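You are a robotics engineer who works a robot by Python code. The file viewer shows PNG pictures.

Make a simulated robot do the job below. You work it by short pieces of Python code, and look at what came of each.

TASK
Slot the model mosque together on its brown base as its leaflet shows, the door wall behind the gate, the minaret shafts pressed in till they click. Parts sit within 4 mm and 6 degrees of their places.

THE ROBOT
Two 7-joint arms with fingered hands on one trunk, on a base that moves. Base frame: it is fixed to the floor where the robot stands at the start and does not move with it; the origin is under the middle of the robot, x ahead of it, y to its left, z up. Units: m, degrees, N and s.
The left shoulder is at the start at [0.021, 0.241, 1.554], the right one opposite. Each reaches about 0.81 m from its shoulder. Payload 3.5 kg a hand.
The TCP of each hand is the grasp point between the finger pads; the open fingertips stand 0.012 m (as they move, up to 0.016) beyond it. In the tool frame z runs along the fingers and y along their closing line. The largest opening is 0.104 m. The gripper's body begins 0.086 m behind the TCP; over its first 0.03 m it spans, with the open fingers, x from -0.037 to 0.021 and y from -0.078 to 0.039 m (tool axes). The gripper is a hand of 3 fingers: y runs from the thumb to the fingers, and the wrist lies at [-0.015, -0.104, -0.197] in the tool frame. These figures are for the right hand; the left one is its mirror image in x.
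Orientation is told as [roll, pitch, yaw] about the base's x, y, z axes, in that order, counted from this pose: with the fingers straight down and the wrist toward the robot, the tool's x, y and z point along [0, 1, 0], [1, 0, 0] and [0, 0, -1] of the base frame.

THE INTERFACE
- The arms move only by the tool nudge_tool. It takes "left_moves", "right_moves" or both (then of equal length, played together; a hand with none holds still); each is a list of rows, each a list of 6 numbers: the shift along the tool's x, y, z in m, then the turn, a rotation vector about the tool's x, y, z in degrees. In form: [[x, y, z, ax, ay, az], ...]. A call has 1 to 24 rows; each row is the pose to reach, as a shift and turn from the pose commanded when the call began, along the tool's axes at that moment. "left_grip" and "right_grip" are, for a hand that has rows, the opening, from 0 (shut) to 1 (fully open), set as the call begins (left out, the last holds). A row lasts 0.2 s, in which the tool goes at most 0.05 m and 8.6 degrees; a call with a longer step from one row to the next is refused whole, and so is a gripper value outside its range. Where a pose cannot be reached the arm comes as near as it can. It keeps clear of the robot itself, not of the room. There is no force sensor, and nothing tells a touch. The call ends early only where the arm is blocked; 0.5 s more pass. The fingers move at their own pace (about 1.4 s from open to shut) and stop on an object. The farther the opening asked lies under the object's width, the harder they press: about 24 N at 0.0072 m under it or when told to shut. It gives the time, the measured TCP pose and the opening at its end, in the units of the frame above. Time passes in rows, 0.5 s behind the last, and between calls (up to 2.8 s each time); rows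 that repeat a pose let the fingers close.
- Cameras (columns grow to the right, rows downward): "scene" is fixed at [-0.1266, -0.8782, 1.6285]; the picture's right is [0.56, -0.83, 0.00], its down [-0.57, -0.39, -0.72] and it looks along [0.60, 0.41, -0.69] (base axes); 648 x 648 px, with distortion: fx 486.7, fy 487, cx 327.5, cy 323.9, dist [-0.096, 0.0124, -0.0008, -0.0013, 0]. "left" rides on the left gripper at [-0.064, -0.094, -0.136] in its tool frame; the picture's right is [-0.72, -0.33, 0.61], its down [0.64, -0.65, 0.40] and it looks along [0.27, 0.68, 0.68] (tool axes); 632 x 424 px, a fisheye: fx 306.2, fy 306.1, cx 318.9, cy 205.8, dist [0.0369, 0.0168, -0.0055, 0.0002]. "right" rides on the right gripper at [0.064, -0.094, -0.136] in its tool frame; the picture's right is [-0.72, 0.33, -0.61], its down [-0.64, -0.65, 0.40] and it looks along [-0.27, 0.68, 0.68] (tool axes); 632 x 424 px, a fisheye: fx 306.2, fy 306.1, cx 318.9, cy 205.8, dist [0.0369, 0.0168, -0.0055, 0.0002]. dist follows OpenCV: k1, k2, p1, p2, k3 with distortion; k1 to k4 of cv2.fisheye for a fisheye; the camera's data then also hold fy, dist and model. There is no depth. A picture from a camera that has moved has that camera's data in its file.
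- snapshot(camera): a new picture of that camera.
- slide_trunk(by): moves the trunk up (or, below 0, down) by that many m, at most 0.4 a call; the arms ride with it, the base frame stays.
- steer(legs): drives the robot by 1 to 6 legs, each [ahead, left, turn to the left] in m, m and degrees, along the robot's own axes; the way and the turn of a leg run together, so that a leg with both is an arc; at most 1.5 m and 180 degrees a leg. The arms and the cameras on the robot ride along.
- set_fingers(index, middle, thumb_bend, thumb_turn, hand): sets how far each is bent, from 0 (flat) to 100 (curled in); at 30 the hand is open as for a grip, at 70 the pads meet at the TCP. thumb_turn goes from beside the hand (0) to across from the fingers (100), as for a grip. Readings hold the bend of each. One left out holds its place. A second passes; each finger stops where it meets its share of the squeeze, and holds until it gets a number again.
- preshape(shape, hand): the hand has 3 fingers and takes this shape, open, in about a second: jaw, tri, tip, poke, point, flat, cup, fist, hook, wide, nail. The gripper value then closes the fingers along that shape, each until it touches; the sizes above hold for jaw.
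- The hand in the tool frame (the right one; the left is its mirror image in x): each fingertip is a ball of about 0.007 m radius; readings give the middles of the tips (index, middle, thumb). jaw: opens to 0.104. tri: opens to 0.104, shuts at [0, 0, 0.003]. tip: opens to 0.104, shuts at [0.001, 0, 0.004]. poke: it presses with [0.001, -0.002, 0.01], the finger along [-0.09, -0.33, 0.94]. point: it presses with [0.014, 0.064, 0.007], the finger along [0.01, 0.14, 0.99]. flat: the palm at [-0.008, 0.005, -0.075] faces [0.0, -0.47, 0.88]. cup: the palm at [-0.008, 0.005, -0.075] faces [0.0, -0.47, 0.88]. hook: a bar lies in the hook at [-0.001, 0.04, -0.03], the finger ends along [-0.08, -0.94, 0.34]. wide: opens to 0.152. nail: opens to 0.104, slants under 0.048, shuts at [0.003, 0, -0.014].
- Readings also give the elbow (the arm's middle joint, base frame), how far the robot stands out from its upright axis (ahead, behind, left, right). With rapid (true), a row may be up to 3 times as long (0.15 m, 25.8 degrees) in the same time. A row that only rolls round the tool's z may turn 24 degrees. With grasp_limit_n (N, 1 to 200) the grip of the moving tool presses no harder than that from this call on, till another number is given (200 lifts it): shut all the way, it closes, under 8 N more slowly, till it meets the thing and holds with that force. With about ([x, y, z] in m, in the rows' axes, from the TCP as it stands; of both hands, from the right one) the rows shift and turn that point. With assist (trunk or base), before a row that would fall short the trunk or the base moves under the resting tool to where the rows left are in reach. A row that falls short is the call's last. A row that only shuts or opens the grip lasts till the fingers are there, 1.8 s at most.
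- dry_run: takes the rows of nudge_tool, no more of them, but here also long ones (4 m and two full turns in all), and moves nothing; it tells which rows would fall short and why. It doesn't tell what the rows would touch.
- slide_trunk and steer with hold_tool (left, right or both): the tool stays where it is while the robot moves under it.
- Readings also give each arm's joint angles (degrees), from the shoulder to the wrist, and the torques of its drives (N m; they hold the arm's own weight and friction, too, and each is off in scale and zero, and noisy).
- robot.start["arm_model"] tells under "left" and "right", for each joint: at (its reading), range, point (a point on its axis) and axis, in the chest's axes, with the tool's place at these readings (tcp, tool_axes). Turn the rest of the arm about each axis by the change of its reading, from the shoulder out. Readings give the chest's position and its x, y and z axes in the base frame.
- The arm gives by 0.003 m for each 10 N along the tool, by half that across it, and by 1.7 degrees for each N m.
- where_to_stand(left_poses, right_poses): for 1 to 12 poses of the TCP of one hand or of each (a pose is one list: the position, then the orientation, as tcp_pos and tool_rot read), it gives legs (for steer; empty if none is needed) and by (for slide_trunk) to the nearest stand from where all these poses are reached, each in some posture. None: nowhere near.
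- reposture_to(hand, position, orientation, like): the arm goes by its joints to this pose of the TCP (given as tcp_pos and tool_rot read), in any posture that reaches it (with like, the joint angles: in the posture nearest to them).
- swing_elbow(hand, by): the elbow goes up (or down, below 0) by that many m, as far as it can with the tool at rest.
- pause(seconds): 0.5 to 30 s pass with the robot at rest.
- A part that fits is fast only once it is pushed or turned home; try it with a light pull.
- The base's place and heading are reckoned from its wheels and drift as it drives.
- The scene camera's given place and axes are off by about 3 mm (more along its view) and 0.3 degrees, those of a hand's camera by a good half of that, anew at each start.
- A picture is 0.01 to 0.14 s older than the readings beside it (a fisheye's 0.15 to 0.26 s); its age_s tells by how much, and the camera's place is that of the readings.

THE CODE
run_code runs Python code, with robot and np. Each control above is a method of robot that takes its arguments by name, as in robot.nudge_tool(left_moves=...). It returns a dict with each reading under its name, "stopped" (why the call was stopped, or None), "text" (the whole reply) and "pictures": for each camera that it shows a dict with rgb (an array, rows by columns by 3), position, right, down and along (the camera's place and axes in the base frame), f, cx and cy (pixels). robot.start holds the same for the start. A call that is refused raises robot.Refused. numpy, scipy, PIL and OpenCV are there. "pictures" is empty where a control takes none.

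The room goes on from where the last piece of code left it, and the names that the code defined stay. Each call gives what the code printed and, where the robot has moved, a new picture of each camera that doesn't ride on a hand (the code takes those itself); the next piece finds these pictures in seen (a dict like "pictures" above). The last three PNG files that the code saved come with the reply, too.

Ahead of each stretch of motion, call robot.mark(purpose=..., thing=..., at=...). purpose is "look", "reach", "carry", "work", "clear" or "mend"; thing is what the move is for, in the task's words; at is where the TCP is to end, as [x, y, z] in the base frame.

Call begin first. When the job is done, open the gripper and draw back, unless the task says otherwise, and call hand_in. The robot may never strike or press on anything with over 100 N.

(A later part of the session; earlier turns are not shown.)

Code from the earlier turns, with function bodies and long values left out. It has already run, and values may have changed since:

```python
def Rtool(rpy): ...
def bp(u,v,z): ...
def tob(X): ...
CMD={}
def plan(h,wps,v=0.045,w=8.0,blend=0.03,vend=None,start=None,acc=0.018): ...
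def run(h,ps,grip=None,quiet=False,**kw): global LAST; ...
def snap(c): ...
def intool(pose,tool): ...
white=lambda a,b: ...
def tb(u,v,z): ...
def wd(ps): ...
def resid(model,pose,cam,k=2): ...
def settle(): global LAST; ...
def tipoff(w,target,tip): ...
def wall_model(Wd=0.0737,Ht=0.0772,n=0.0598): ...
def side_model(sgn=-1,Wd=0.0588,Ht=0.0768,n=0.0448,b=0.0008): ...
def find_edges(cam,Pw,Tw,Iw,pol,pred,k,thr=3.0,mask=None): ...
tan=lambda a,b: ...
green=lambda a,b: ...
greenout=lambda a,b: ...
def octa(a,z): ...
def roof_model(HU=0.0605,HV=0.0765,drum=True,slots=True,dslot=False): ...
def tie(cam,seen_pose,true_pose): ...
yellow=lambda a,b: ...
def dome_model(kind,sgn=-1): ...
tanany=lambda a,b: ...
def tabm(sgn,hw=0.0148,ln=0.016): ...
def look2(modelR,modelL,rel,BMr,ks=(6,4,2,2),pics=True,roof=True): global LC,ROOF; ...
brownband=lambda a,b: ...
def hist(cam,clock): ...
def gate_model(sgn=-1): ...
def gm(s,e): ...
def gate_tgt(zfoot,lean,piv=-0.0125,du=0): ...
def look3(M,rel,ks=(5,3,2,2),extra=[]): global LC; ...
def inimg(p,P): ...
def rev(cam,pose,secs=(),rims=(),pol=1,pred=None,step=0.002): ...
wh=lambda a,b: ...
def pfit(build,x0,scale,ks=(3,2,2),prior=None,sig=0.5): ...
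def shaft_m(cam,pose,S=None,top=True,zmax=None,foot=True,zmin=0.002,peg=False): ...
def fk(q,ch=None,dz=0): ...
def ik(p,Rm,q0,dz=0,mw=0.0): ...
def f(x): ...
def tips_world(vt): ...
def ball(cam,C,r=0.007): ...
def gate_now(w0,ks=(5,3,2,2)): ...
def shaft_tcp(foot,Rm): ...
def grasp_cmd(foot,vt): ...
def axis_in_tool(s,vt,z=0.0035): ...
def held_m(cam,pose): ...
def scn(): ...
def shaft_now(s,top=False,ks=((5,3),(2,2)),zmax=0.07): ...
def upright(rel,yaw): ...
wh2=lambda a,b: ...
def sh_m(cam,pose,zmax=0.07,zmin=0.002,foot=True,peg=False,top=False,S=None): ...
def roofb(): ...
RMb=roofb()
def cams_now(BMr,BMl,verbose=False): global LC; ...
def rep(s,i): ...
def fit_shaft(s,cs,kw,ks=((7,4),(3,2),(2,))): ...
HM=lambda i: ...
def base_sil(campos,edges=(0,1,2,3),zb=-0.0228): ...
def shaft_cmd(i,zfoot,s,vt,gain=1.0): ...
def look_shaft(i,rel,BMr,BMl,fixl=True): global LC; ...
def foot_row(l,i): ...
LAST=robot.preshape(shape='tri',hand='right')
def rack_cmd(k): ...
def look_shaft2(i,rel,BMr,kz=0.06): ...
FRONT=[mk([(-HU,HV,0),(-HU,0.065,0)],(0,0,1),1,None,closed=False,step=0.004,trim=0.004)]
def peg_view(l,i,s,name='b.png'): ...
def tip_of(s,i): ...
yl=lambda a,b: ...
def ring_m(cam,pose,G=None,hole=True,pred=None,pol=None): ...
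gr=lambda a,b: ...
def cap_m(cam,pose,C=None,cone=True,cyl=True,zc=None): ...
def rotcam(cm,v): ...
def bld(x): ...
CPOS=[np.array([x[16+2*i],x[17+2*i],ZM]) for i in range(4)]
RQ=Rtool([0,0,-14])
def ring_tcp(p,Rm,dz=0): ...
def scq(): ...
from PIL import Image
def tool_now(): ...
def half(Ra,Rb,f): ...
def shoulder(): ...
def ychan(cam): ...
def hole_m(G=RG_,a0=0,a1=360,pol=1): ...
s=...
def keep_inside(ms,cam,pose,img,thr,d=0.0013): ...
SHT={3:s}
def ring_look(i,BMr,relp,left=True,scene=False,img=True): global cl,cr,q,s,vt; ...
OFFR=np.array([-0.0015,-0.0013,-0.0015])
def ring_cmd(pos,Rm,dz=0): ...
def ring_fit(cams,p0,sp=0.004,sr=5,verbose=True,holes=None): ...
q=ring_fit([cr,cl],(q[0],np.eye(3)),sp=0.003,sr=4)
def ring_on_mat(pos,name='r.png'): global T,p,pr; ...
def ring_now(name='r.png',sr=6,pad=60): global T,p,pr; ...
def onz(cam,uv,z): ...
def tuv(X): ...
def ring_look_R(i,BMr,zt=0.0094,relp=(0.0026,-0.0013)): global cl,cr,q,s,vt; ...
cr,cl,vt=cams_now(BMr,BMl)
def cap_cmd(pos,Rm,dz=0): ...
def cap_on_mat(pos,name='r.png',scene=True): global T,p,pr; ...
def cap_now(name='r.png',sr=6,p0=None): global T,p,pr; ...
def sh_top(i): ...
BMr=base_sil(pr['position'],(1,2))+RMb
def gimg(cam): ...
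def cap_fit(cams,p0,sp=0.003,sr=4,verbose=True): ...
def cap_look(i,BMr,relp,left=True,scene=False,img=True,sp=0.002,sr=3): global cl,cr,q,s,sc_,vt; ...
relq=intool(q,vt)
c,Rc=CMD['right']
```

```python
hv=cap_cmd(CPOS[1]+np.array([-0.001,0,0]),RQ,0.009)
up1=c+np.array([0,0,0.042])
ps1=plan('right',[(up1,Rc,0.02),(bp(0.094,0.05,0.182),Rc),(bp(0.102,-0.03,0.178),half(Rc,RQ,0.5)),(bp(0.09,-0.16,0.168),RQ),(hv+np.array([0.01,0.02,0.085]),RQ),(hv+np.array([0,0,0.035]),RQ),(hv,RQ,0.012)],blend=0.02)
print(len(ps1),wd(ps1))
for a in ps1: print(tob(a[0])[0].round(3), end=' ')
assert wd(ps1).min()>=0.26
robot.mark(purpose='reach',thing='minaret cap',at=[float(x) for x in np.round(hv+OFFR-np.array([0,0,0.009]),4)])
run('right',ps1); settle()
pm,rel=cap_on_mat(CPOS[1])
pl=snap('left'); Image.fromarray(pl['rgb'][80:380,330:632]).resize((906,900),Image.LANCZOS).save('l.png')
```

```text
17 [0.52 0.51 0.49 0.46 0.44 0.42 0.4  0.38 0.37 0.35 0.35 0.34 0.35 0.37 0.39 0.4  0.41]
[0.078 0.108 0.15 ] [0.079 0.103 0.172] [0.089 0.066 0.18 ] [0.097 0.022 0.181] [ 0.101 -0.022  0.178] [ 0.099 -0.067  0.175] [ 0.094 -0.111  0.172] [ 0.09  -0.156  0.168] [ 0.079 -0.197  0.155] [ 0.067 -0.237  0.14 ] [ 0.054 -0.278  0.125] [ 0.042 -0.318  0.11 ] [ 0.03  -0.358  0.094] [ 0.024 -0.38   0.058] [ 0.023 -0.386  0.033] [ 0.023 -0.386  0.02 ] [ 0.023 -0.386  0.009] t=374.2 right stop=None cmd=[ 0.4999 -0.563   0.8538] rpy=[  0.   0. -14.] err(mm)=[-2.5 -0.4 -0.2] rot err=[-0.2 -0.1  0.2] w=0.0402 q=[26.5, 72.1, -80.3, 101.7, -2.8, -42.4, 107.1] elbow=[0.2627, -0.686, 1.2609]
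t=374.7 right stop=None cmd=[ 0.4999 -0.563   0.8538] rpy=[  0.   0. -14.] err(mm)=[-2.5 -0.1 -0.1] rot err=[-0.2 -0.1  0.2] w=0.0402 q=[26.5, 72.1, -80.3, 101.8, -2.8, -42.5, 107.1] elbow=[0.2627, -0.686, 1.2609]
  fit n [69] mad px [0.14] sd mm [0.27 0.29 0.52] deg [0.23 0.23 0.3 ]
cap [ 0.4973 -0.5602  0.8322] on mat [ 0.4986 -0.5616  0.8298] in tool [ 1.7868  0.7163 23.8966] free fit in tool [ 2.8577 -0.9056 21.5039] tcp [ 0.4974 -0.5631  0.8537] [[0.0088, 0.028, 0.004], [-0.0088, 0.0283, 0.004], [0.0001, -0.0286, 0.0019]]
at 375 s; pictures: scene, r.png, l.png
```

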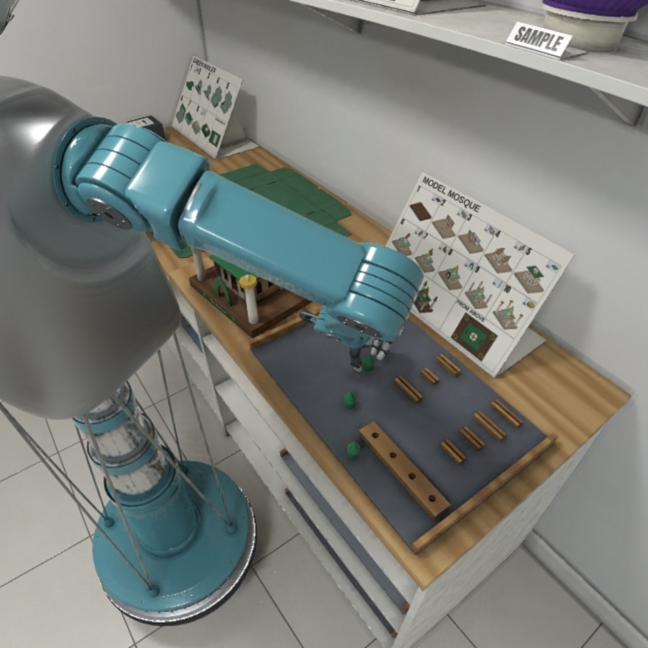

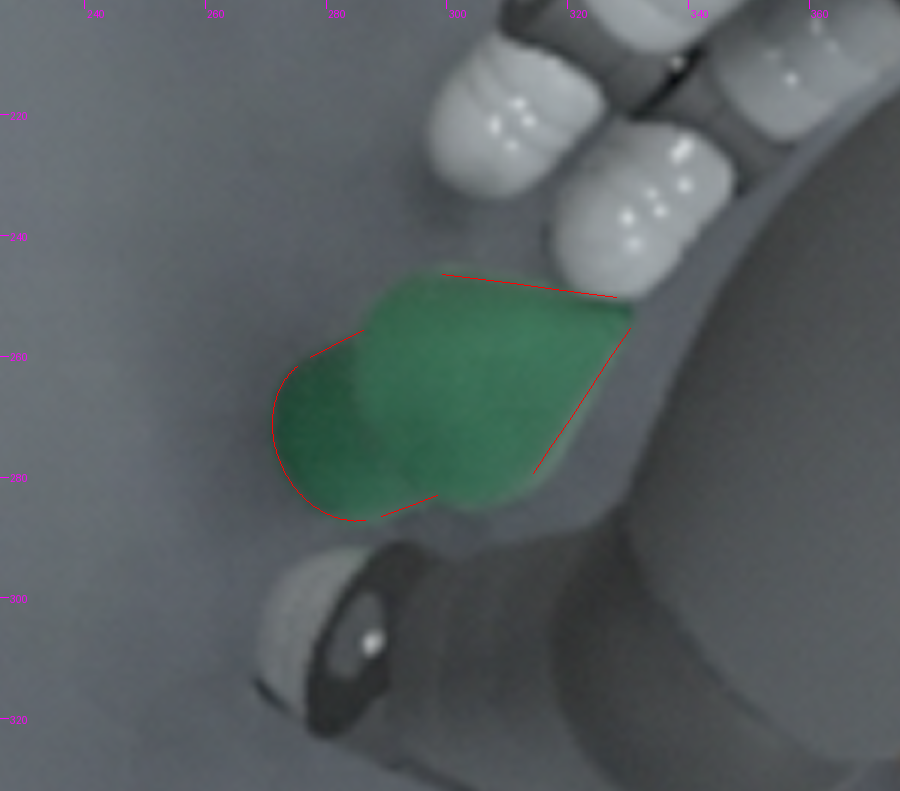

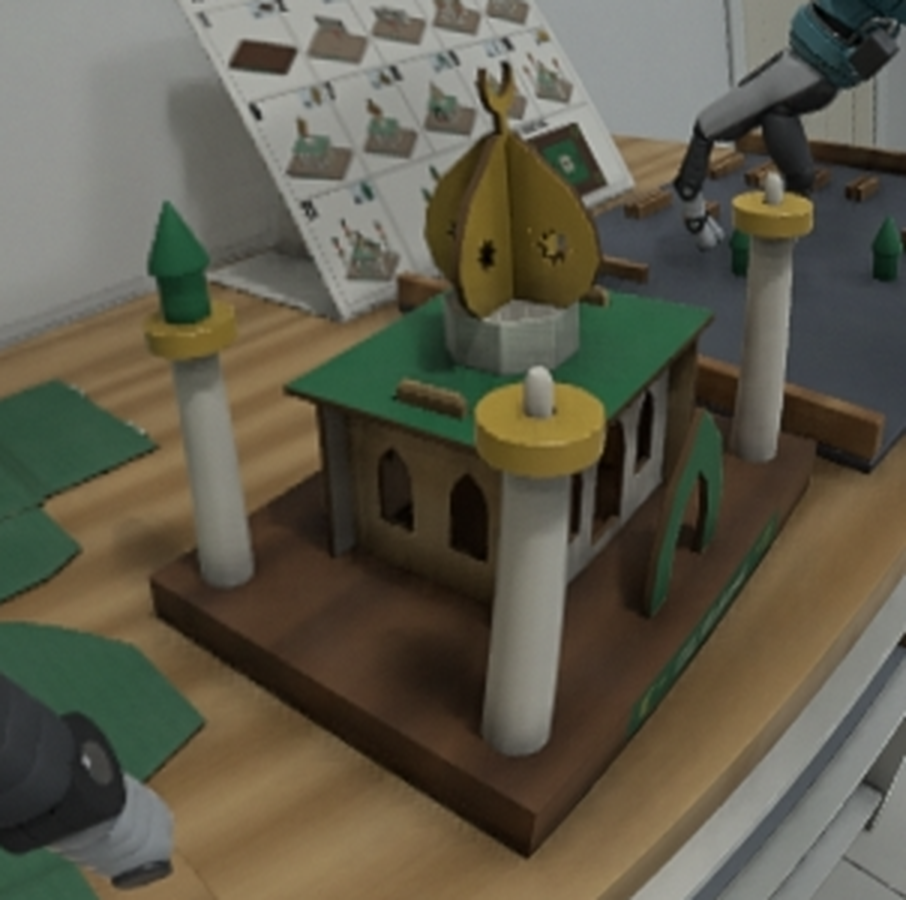

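```python
c=CMD['right'][0].copy(); d=RQ@np.array([0.0008,0.0005,0.0092])
run('right',[(c+d*0.45,RQ),(c+d*0.8,RQ),(c+d,RQ)]); settle()
pm,rel=cap_on_mat(pm)
```

```text
t=375.7 right stop=None cmd=[ 0.5006 -0.5623  0.8446] rpy=[  0.   0. -14.] err(mm)=[-1.3 -1.1 -0.4] rot err=[-0.2 -0.1  0.2] w=0.0402 q=[25.9, 70.5, -80.1, 99.4, -3.7, -41.8, 107.6] elbow=[0.2647, -0.6784, 1.2536]
t=376.2 right stop=None cmd=[ 0.5006 -0.5623  0.8446] rpy=[  0.   0. -14.] err(mm)=[-1.3 -1.2 -0.4] rot err=[-0.2 -0.1  0.2] w=0.0402 q=[25.9, 70.5, -80.1, 99.4, -3.7, -41.7, 107.6] elbow=[0.2647, -0.6784, 1.2536]
  fit n [69] mad px [0.16] sd mm [0.25 0.27 0.47] deg [0.23 0.23 0.3 ]
cap [ 0.4976 -0.5612  0.8323] on mat [ 0.4991 -0.5628  0.8298] in tool [ 0.6862 -0.4023 14.3964] free fit in tool [ 1.913  -2.207  11.8849] tcp [ 0.4993 -0.5635  0.8442] [[0.0088, 0.028, 0.004], [-0.0088, 0.0283, 0.004], [0.0001, -0.0286, 0.0019]]
at 376 s; pictures: scene, r.png
```

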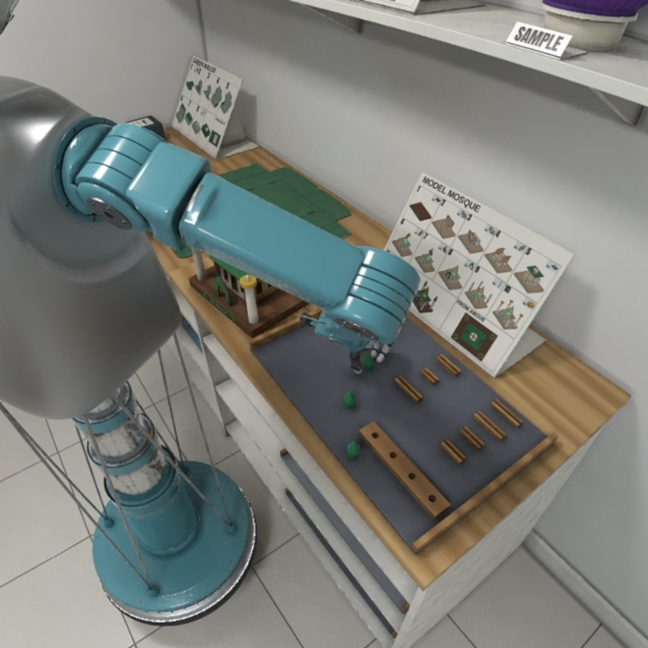

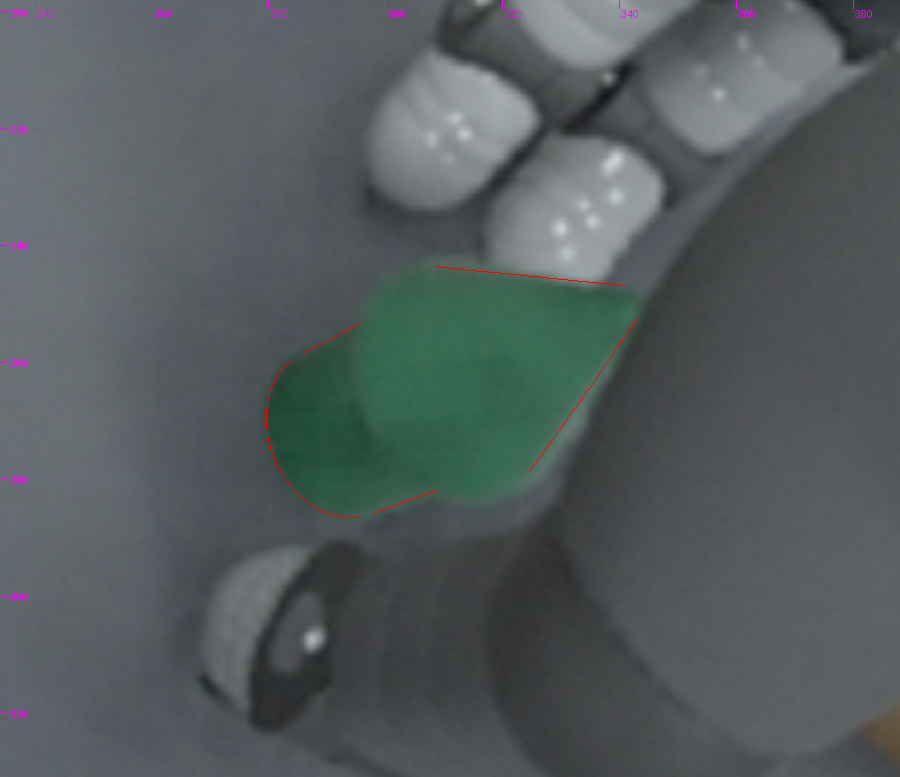

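```python
c=CMD['right'][0].copy()
run('right',[CMD['right']],grip=0.095,grasp_limit_n=6); print(LAST['right_fingertips'])
robot.mark(purpose='carry',thing='minaret cap',at=[float(x) for x in np.round(bp(-0.074,0.11,0.132),4)])
run('right',[(c+np.array([0,0,0.001]),RQ),(c+np.array([0,0,0.004]),RQ),(c+np.array([0,0,0.011]),RQ)]); 
rel=cap_now()
```

```text
t=377.6 right stop=None cmd=[ 0.5006 -0.5623  0.8446] rpy=[  0.   0. -14.] err(mm)=[-1.3 -1.3 -0.4] rot err=[-0.2 -0.1  0.2] w=0.0137 q=[25.9, 70.5, -80.1, 99.4, -3.7, -41.7, 107.6] elbow=[0.2647, -0.6784, 1.2536]
[[0.0091, 0.0129, 0.0038], [-0.0072, 0.0133, 0.0038], [0.0012, -0.013, 0.0028]]
t=378.6 right stop=None cmd=[ 0.5006 -0.5623  0.8556] rpy=[  0.   0. -14.] err(mm)=[-0.5 -0.8 -0.3] rot err=[-0.2 -0.1  0.1] w=0.0127 q=[26.4, 72.0, -79.9, 101.7, -2.4, -42.5, 106.6] elbow=[0.2629, -0.6844, 1.2595]
  fit n [50] mad px [0.32] sd mm [0.65 0.58 1.25] deg [0.88 0.81 6.  ]
cap [ 0.4988 -0.5595  0.8455] in tool [ 3.1961 -2.1065  9.7447] axis in tool [1.2 1.2] world tilt [1.3 1.1] [[0.0071, 0.013, 0.0039], [-0.0072, 0.0133, 0.0038], [0.0005, -0.0142, 0.0028]] 0.0127
at 379 s; pictures: scene, r.png
```

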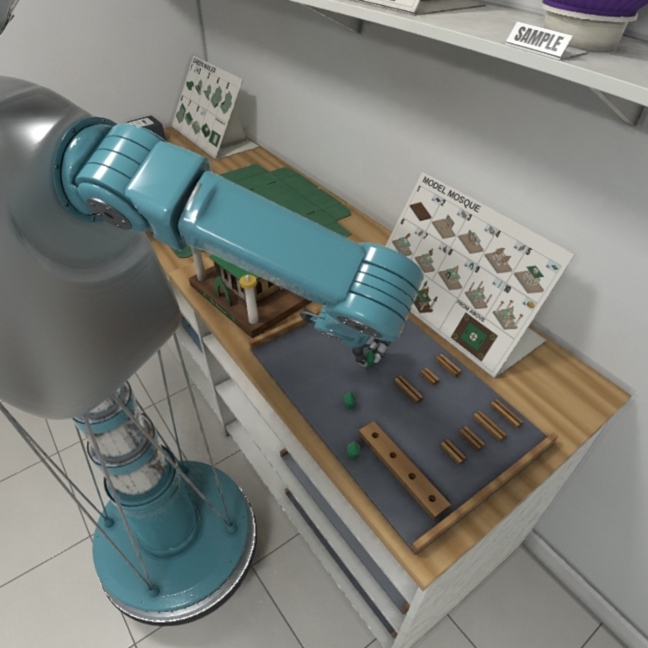

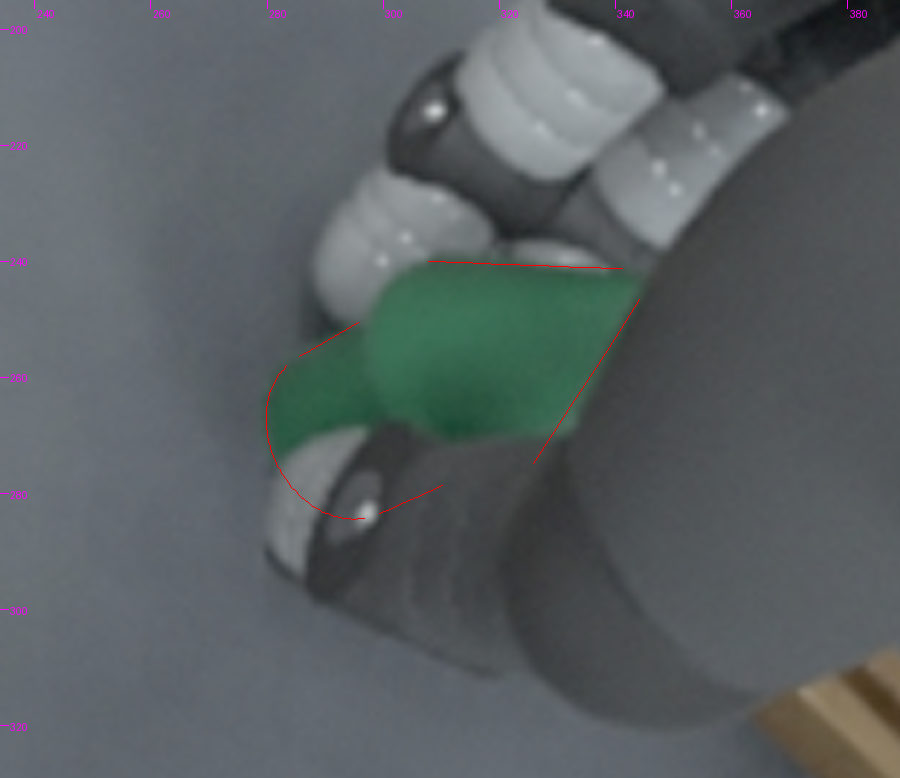

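```python
from scipy.spatial.transform import Rotation as Rot_
def rel_from(ax,ay,pos):
    z=np.array([np.radians(ax),np.radians(ay),-1.0]); z/=np.linalg.norm(z)
    x=np.cross([0,1,0],z); x/=np.linalg.norm(x); y=np.cross(z,x)
    return (np.array(pos),np.c_[x,y,z])
relq=rel_from(-0.1,2.2,[0.0024,-0.0004,0.0121])
TO=np.array([-0.0038,-0.0008,-0.002])
Rh=upright(relq,0)
hov=sh_top(0)+np.array([0,0,0.0265])-Rh@relq[0]-TO
c=CMD['right'][0].copy()
wps=[(c+np.array([0.0,0.004,0.055]),RQ,0.03),(tb(0.625,-0.235,1.0),RQ),(bp(-0.098,-0.11,0.175),Rtool([0,0,-10])),(bp(-0.112,0.0,0.174),half(RQ,Rh,0.7)),(hov+np.array([0,0,0.012]),Rh),(hov,Rh,0.008)]
ps=plan('right',wps,v=0.042)
print(len(ps),wd(ps)); 
for a in ps: print(tob(a[0])[0].round(3), end=' ')
assert wd(ps).min()>=0.26
run('right',ps); settle()
pr=snap('right')
BMr=base_sil(pr['position'],(1,2))+RMb+FRONT
d=cap_look(0,BMr,relq)
```

```text
17 [0.4  0.37 0.34 0.32 0.29 0.27 0.26 0.26 0.26 0.27 0.3  0.33 0.36 0.4  0.43 0.45 0.45]
[ 0.023 -0.384  0.027] [ 0.022 -0.379  0.059] [ 0.015 -0.352  0.09 ] [ 0.007 -0.32   0.116] [-0.001 -0.288  0.141] [-0.017 -0.253  0.157] [-0.037 -0.217  0.162] [-0.058 -0.18   0.166] [-0.079 -0.144  0.171] [-0.096 -0.106  0.174] [-0.104 -0.065  0.175] [-0.109 -0.024  0.174] [-0.105  0.018  0.172] [-0.09   0.057  0.167] [-0.076  0.092  0.163] [-0.07   0.108  0.158] [-0.07   0.108  0.149] t=382.5 right stop=None cmd=[ 0.5161 -0.0602  0.9945] rpy=[-0.1 -2.2  0. ] err(mm)=[-2.4  0.1 -1.8] rot err=[-0.5 -0.   0.4] w=0.0144 q=[51.2, -0.2, -82.1, 90.2, 9.5, -96.9, 87.9] elbow=[0.3934, -0.354, 1.1719]
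t=383.0 right stop=None cmd=[ 0.5161 -0.0602  0.9945] rpy=[-0.1 -2.2  0. ] err(mm)=[-2.5 -0.  -1.8] rot err=[-0.4 -0.   0.4] w=0.0143 q=[51.2, -0.1, -82.1, 90.3, 9.5, -96.9, 87.9] elbow=[0.3934, -0.354, 1.1719]
tool err [-3.53 -0.28 -2.02] [-0.75 -0.19  0.31]
  fit n [46, 54] mad px [0.4, 0.37] sd mm [0.16 0.13 0.15] deg [0.38 0.36 3.  ]
  fit n [108, 118] mad px [0.14, 0.16] sd mm [0.11 0.13 0.26] deg [0.15 0.11 0.7 ]
shaft [-74.0616 109.7673   0.8008] [-0.1  0.2] | cap-ringtop [ 1.2 -0.9 15.5] tilt [ 1.3 -0.4] in tool [ 2.2  0.5 13.3] [-1.2  3.7] tau [9.56, -3.63, 4.4, 4.43]
at 383 s; pictures: scene, t.png, r.png
```

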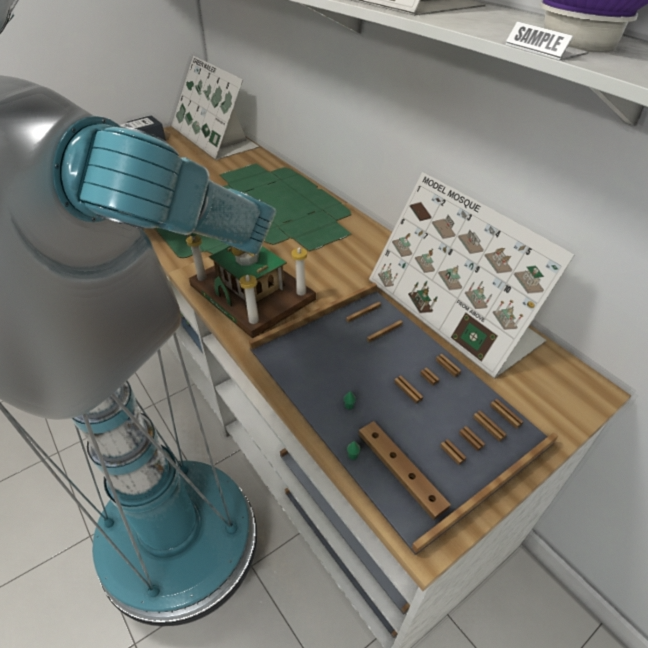

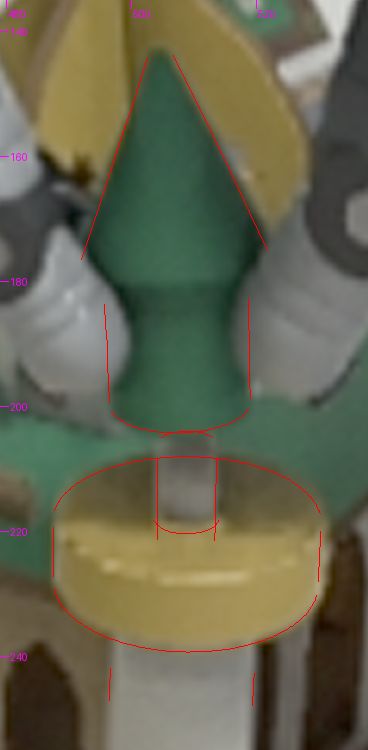

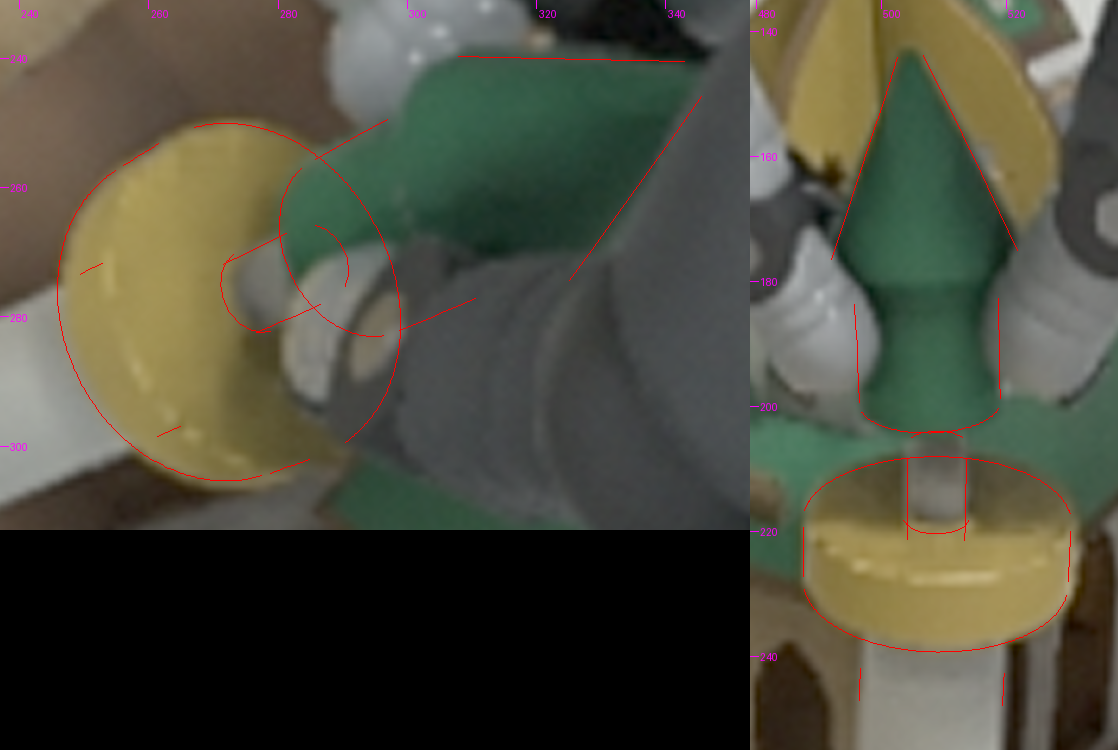

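```python
relq=intool(q,vt); SHT[0]=s
c,Rc=CMD['right']
run('right',[(c+np.array([-0.001,0.0006,-z]),Rc) for z in (0.001,0.0035,0.006,0.008)]); settle()
d=cap_look(0,BMr,relq)
```

```text
t=384.2 right stop=None cmd=[ 0.5151 -0.0596  0.9865] rpy=[-0.1 -2.2  0. ] err(mm)=[-2.1 -1.3 -2.1] rot err=[-0.4 -0.   0.4] w=0.0143 q=[50.5, -0.2, -82.5, 89.2, 8.9, -95.8, 88.2] elbow=[0.3938, -0.3569, 1.1701]
t=384.7 right stop=None cmd=[ 0.5151 -0.0596  0.9865] rpy=[-0.1 -2.2  0. ] err(mm)=[-2.  -1.4 -2.2] rot err=[-0.4 -0.   0.4] w=0.0143 q=[50.5, -0.2, -82.5, 89.2, 8.8, -95.8, 88.2] elbow=[0.3938, -0.3569, 1.1701]
tool err [-2.83 -0.93 -1.97] [-0.6  -0.09  0.29]
  fit n [43, 62] mad px [0.46, 0.32] sd mm [0.16 0.14 0.13] deg [0.46 0.39 3.  ]
  fit n [108, 114] mad px [0.14, 0.16] sd mm [0.11 0.12 0.26] deg [0.15 0.12 0.7 ]
shaft [-74.0179 109.6535   0.6511] [ 0.1 -0. ] | cap-ringtop [0.6 0.  7.4] tilt [ 1.7 -2.3] in tool [ 2.6  0.5 13.6] [-3.  4.] tau [10.03, -3.4, 4.15, 3.83]
at 385 s; pictures: scene, t.png, r.png
```

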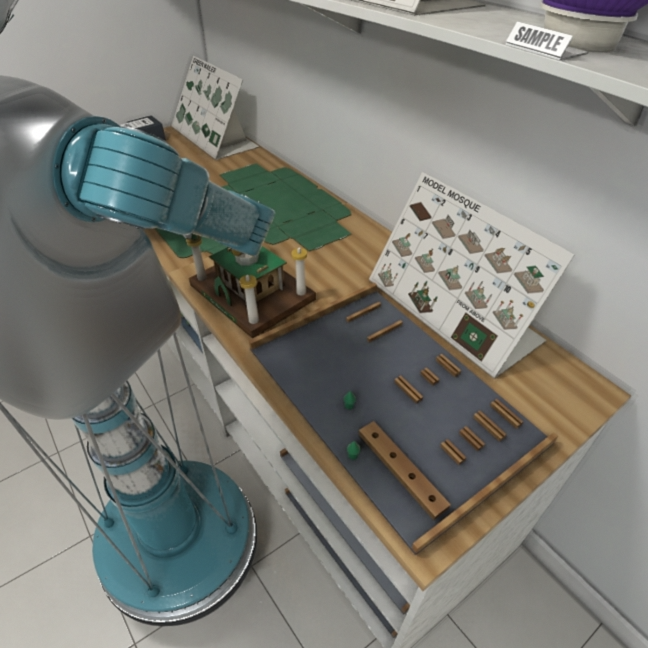

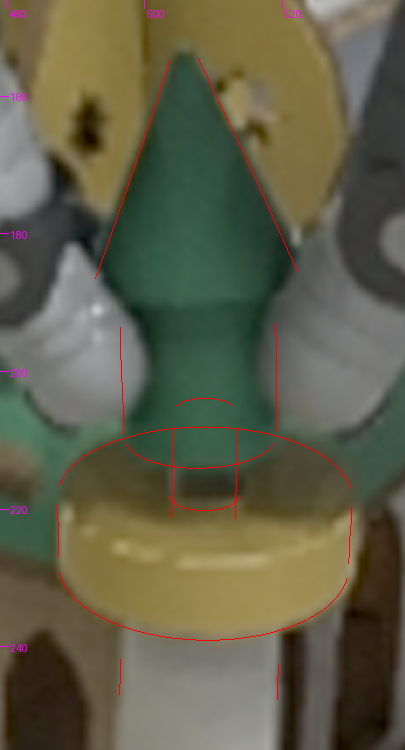

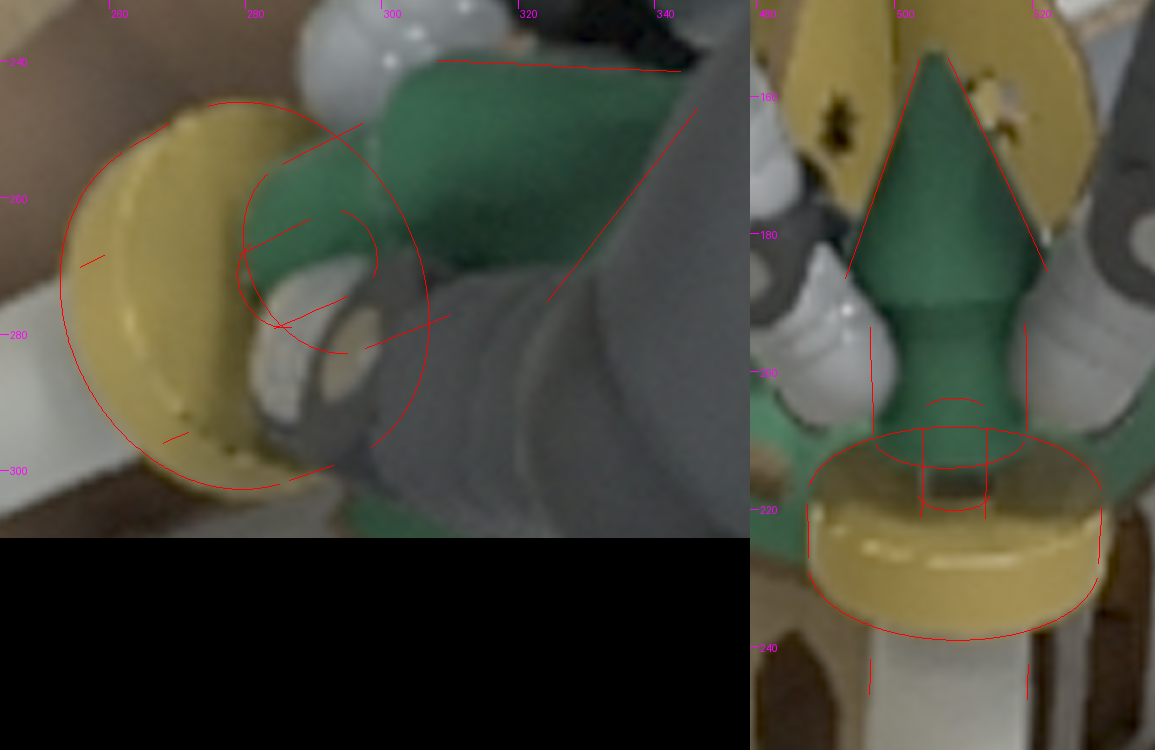

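```python
relq=intool(q,vt)
c,Rc=CMD['right']
run('right',[(c+np.array([-0.0005,0.0002,-z]),Rc) for z in (0.003,0.005,0.0065)]); settle()
d=cap_look(0,BMr,relq)
```

```text
t=385.5 right stop=None cmd=[ 0.5146 -0.0594  0.98  ] rpy=[-0.1 -2.2  0. ] err(mm)=[-3.4 -1.  -2.1] rot err=[-0.1 -0.   0.3] w=0.0144 q=[49.9, -0.3, -82.9, 88.4, 8.3, -95.0, 88.5] elbow=[0.3894, -0.3549, 1.1688]
t=386.0 right stop=None cmd=[ 0.5146 -0.0594  0.98  ] rpy=[-0.1 -2.2  0. ] err(mm)=[-3.6 -1.1 -2.1] rot err=[-0.2  0.1  0.5] w=0.0135 q=[49.9, -0.3, -82.9, 88.5, 8.3, -95.0, 88.5] elbow=[0.3894, -0.3549, 1.1688]
tool err [-3.58 -1.56 -1.37] [-0.4  -0.12  0.38]
  fit n [49, 59] mad px [0.45, 0.42] sd mm [0.16 0.13 0.14] deg [0.35 0.34 3.  ]
  fit n [110, 116] mad px [0.17, 0.18] sd mm [0.11 0.12 0.26] deg [0.14 0.12 0.7 ]
shaft [-73.8922 109.323    0.2947] [ 0.2 -0.3] | cap-ringtop [ 0.3 -0.4  1.5] tilt [0.  0.1] in tool [ 1.6  1.6 14. ] [-0.4  2.3] tau [9.41, -3.23, 3.77, 3.65]
at 386 s; pictures: scene, t.png, r.png
```

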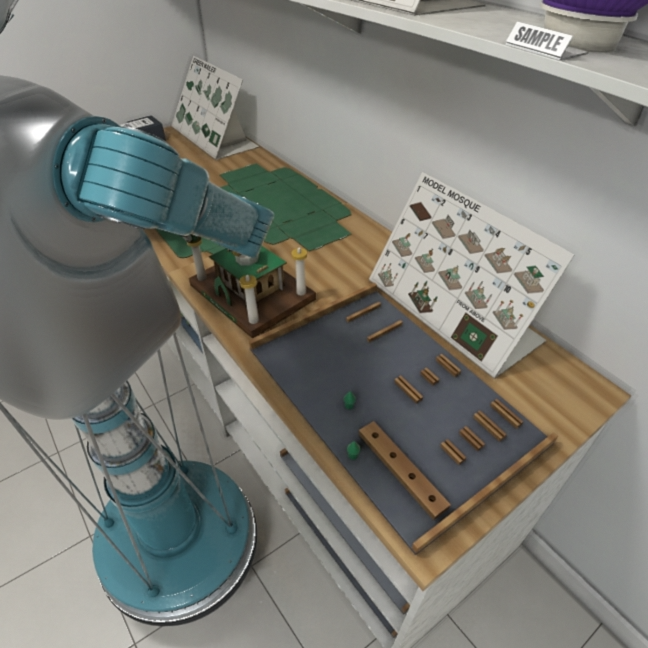

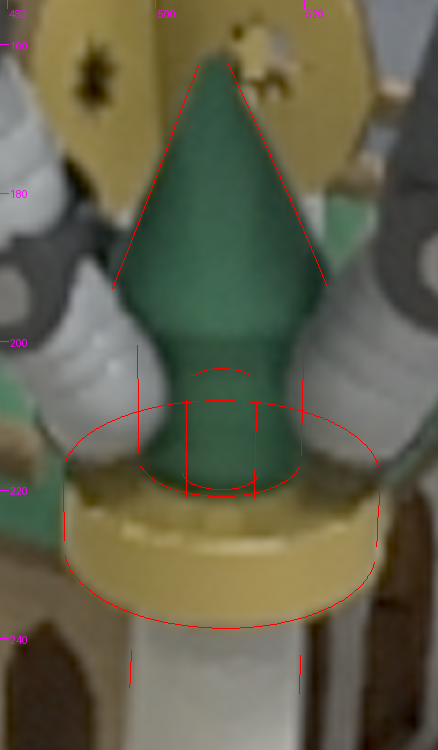

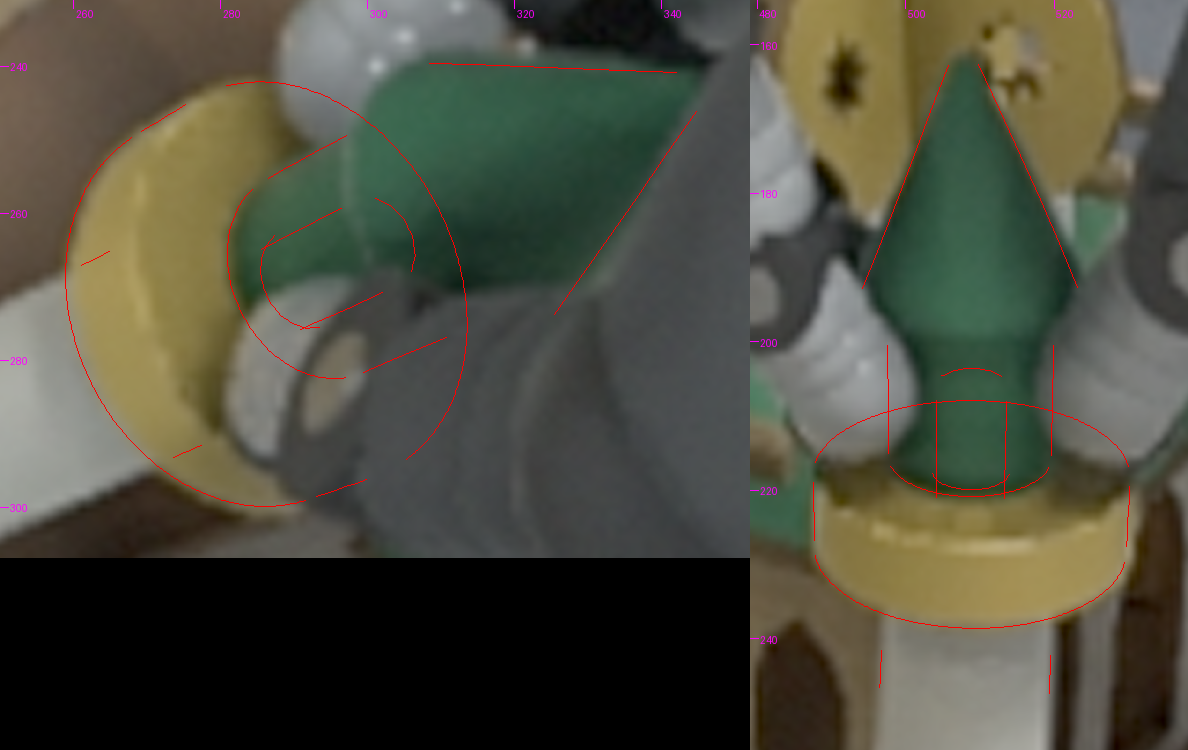

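```python
c,Rc=CMD['right']
robot.mark(purpose='clear',thing='minaret cap',at=[float(x) for x in np.round(c+np.array([0,0,0.05]),4)])
run('right',[CMD['right']],grip=0.40,grasp_limit_n=6)
print(LAST['right_fingertips'])
d=cap_look(0,BMr,intool(q,vt))
hv=cap_cmd(CPOS[2]+np.array([-0.0005,0.0005,0]),RQ,0.009)
up1=c+np.array([0,0,0.042])
ps1=plan('right',[(up1,Rc,0.02),(bp(-0.10,0.05,0.18),Rc),(bp(-0.108,-0.02,0.174),half(Rc,RQ,0.5)),(bp(-0.088,-0.125,0.164),RQ),(bp(-0.068,-0.22,0.122),RQ),(hv+np.array([0.008,0.025,0.072]),RQ),(hv+np.array([0,0,0.035]),RQ),(hv,RQ,0.012)],blend=0.02)
print(len(ps1),wd(ps1)); 
for a in ps1: print(tob(a[0])[0].round(3), end=' ')
```

```text
t=387.4 right stop=None cmd=[ 0.5146 -0.0594  0.98  ] rpy=[-0.1 -2.2  0. ] err(mm)=[-2.  -2.  -2.4] rot err=[-0.4 -0.   0.2] w=0.0408 q=[49.9, -0.3, -82.9, 88.4, 8.3, -94.9, 88.5] elbow=[0.3894, -0.3549, 1.1688]
[[0.0089, 0.0272, 0.0041], [-0.0086, 0.0271, 0.0046], [-0.0015, -0.0274, 0.0034]]
tool err [-3.16 -0.79 -2.89] [-0.8  -0.11  0.29]
  fit n [51, 60] mad px [0.24, 0.49] sd mm [0.14 0.12 0.14] deg [0.35 0.34 3.  ]
  fit n [110, 118] mad px [0.13, 0.22] sd mm [0.11 0.12 0.25] deg [0.14 0.12 0.7 ]
shaft [-74.2177 109.7299   0.9427] [-0.2  0.3] | cap-ringtop [ 0.3 -0.4  1.7] tilt [ 0.4 -1. ] in tool [ 2.8  0.4 11.5] [-1.9  2.7] tau [10.33, -4.49, 4.34, 4.06]
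18 [0.45 0.44 0.4  0.37 0.34 0.31 0.29 0.27 0.27 0.27 0.27 0.27 0.28 0.3  0.33 0.35 0.36 0.37]
[-0.072  0.109  0.15 ] [-0.074  0.105  0.172] [-0.089  0.072  0.179] [-0.102  0.03   0.178] [-0.107 -0.013  0.175] [-0.101 -0.056  0.171] [-0.093 -0.099  0.166] [-0.085 -0.141  0.157] [-0.076 -0.18   0.14 ] [-0.069 -0.22   0.123] [-0.07  -0.262  0.112] [-0.071 -0.305  0.103] [-0.073 -0.348  0.093] [-0.074 -0.39   0.083] [-0.076 -0.42   0.055] [-0.077 -0.428  0.032] [-0.077 -0.428  0.019] [-0.077 -0.428  0.009]
at 387 s; pictures: scene, t.png, r.png
```

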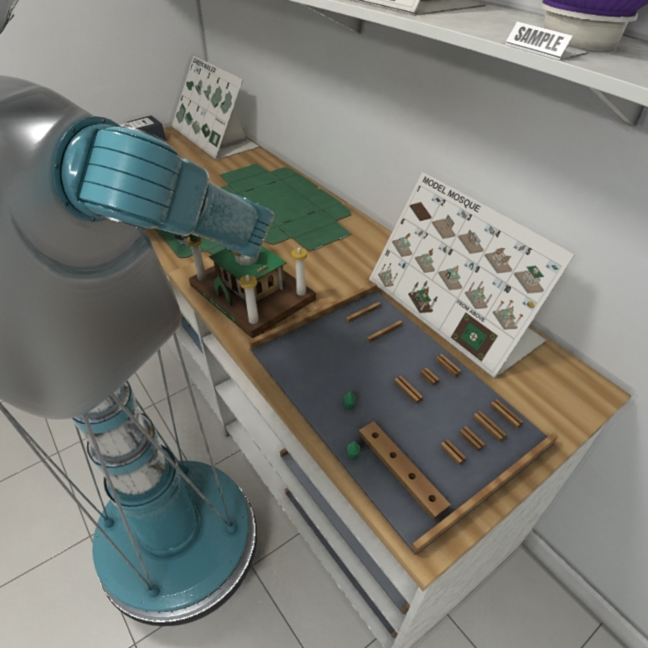

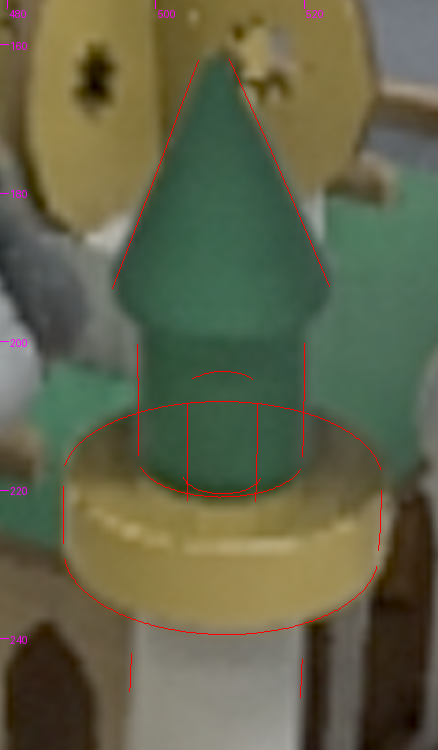

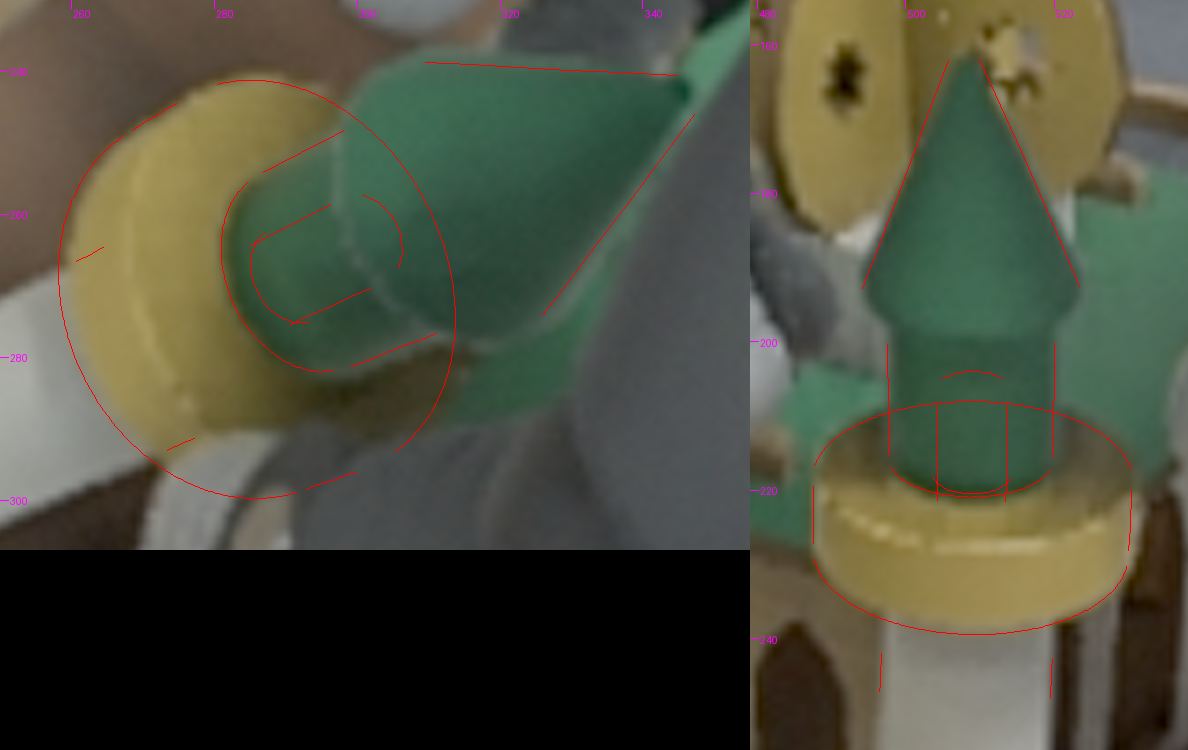

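```python
robot.mark(purpose='reach',thing='minaret cap',at=[float(x) for x in np.round(hv+OFFR-np.array([0,0,0.009]),4)])
run('right',ps1); settle()
pm,rel=cap_on_mat(CPOS[2])
pl=snap('left'); Image.fromarray(pl['rgb'][80:380,330:632]).resize((906,900),Image.LANCZOS).save('l.png')
```

```text
t=391.5 right stop=None cmd=[ 0.3934 -0.5821  0.8538] rpy=[  0.   0. -14.] err(mm)=[ 0.1 -0.6 -1.7] rot err=[ 0.1 -0.   0.1] w=0.0412 q=[15.5, 80.2, -86.6, 111.4, -24.6, -47.2, 128.6] elbow=[0.2303, -0.703, 1.2923]
t=392.0 right stop=None cmd=[ 0.3934 -0.5821  0.8538] rpy=[  0.   0. -14.] err(mm)=[ 0.1 -0.6 -1.6] rot err=[ 0.1 -0.   0.1] w=0.0412 q=[15.5, 80.2, -86.6, 111.5, -24.5, -47.3, 128.6] elbow=[0.2303, -0.703, 1.2923]
  fit n [69] mad px [0.21] sd mm [0.27 0.29 0.53] deg [0.24 0.22 0.3 ]
cap [ 0.392  -0.5797  0.833 ] on mat [ 0.3937 -0.5817  0.8298] in tool [ 1.0262 -0.0492 22.4018] free fit in tool [ 2.4778 -2.2061 19.2261] tcp [ 0.3935 -0.5827  0.8522] [[0.0089, 0.0272, 0.0041], [-0.0086, 0.0271, 0.0046], [-0.0001, -0.028, 0.0035]]
at 392 s; pictures: scene, r.png, l.png
```

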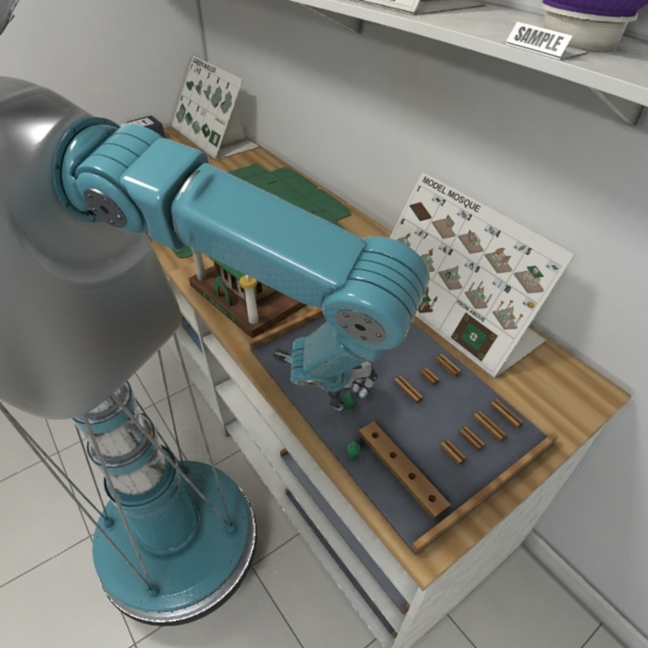

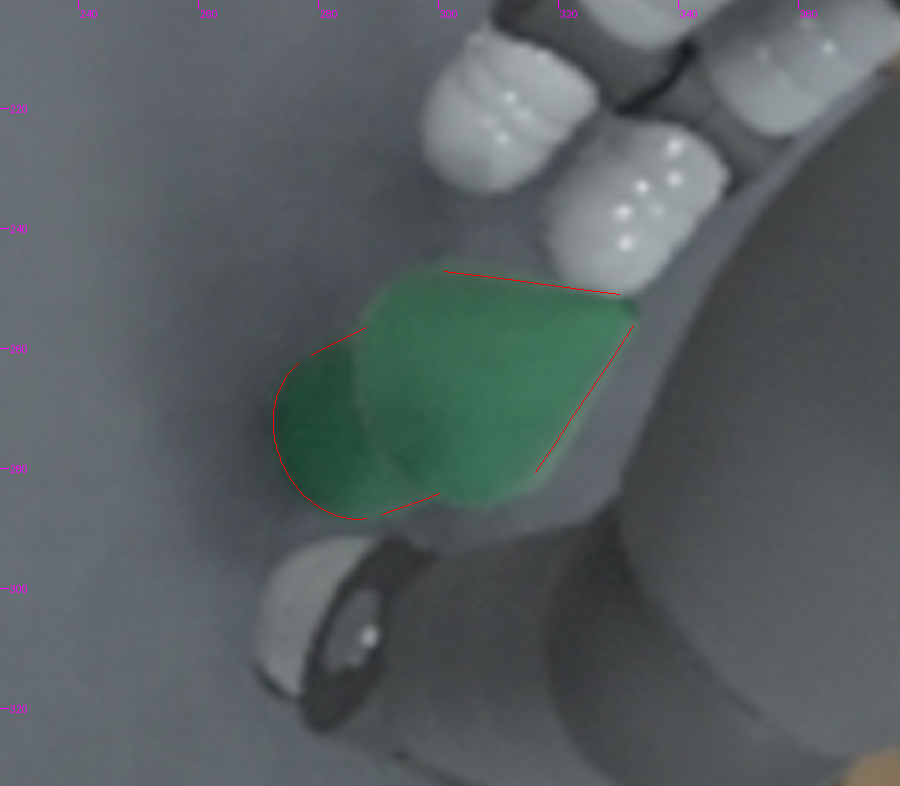

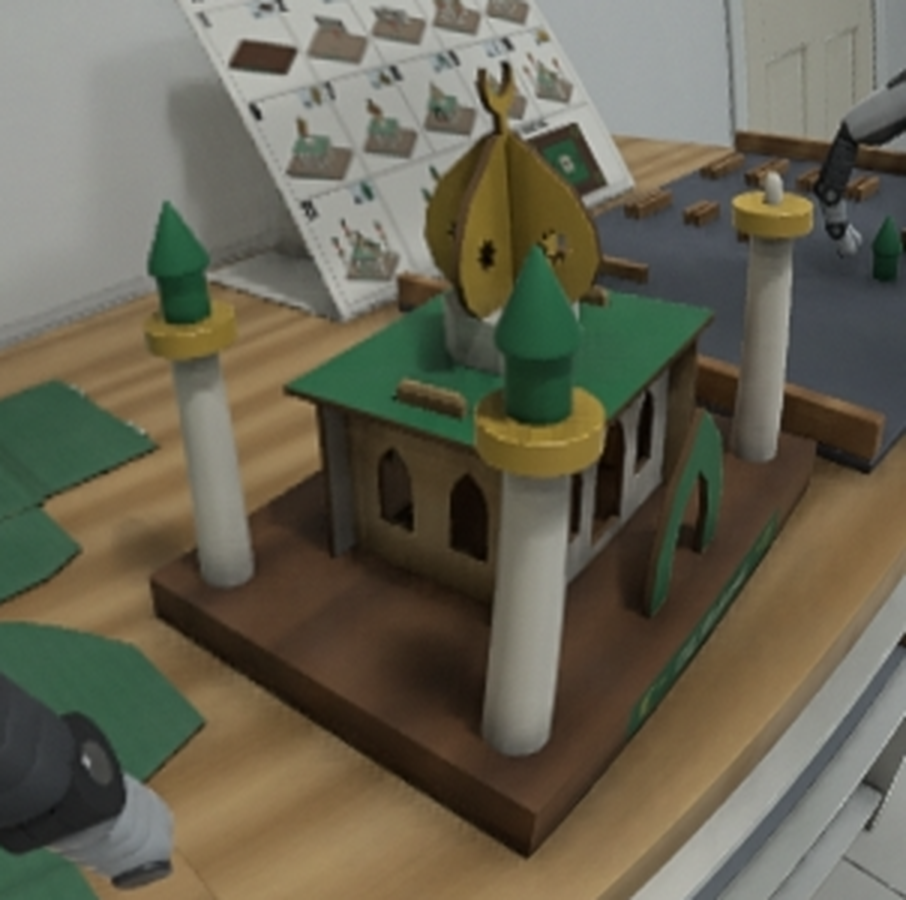

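```python
c=CMD['right'][0].copy(); d=RQ@np.array([0.0,0.0,0.0075])
run('right',[(c+d*0.45,RQ),(c+d*0.8,RQ),(c+d,RQ)]); settle()
pm,rel=cap_on_mat(pm)
```

```text
t=392.8 right stop=None cmd=[ 0.3934 -0.5821  0.8463] rpy=[  0.   0. -14.] err(mm)=[-0.7 -2.8 -0.1] rot err=[0.  0.  0.1] w=0.0412 q=[15.2, 79.1, -86.6, 110.0, -25.1, -47.0, 129.0] elbow=[0.2333, -0.7039, 1.2849]
t=393.3 right stop=None cmd=[ 0.3934 -0.5821  0.8463] rpy=[  0.   0. -14.] err(mm)=[-0.9 -2.6 -0.1] rot err=[ 0.1 -0.   0.1] w=0.0412 q=[15.2, 79.1, -86.6, 110.0, -25.0, -47.0, 129.0] elbow=[0.2325, -0.701, 1.2828]
  fit n [69] mad px [0.22] sd mm [0.26 0.28 0.49] deg [0.24 0.23 0.3 ]
cap [ 0.3904 -0.5812  0.8335] on mat [ 0.3925 -0.5835  0.8298] in tool [ 1.1386 -0.2983 16.402 ] free fit in tool [ 2.8996 -2.9127 12.7093] tcp [ 0.3925 -0.5847  0.8462] [[0.0089, 0.0272, 0.0041], [-0.0086, 0.0271, 0.0046], [-0.0001, -0.028, 0.0035]]
at 393 s; pictures: scene, r.png
```

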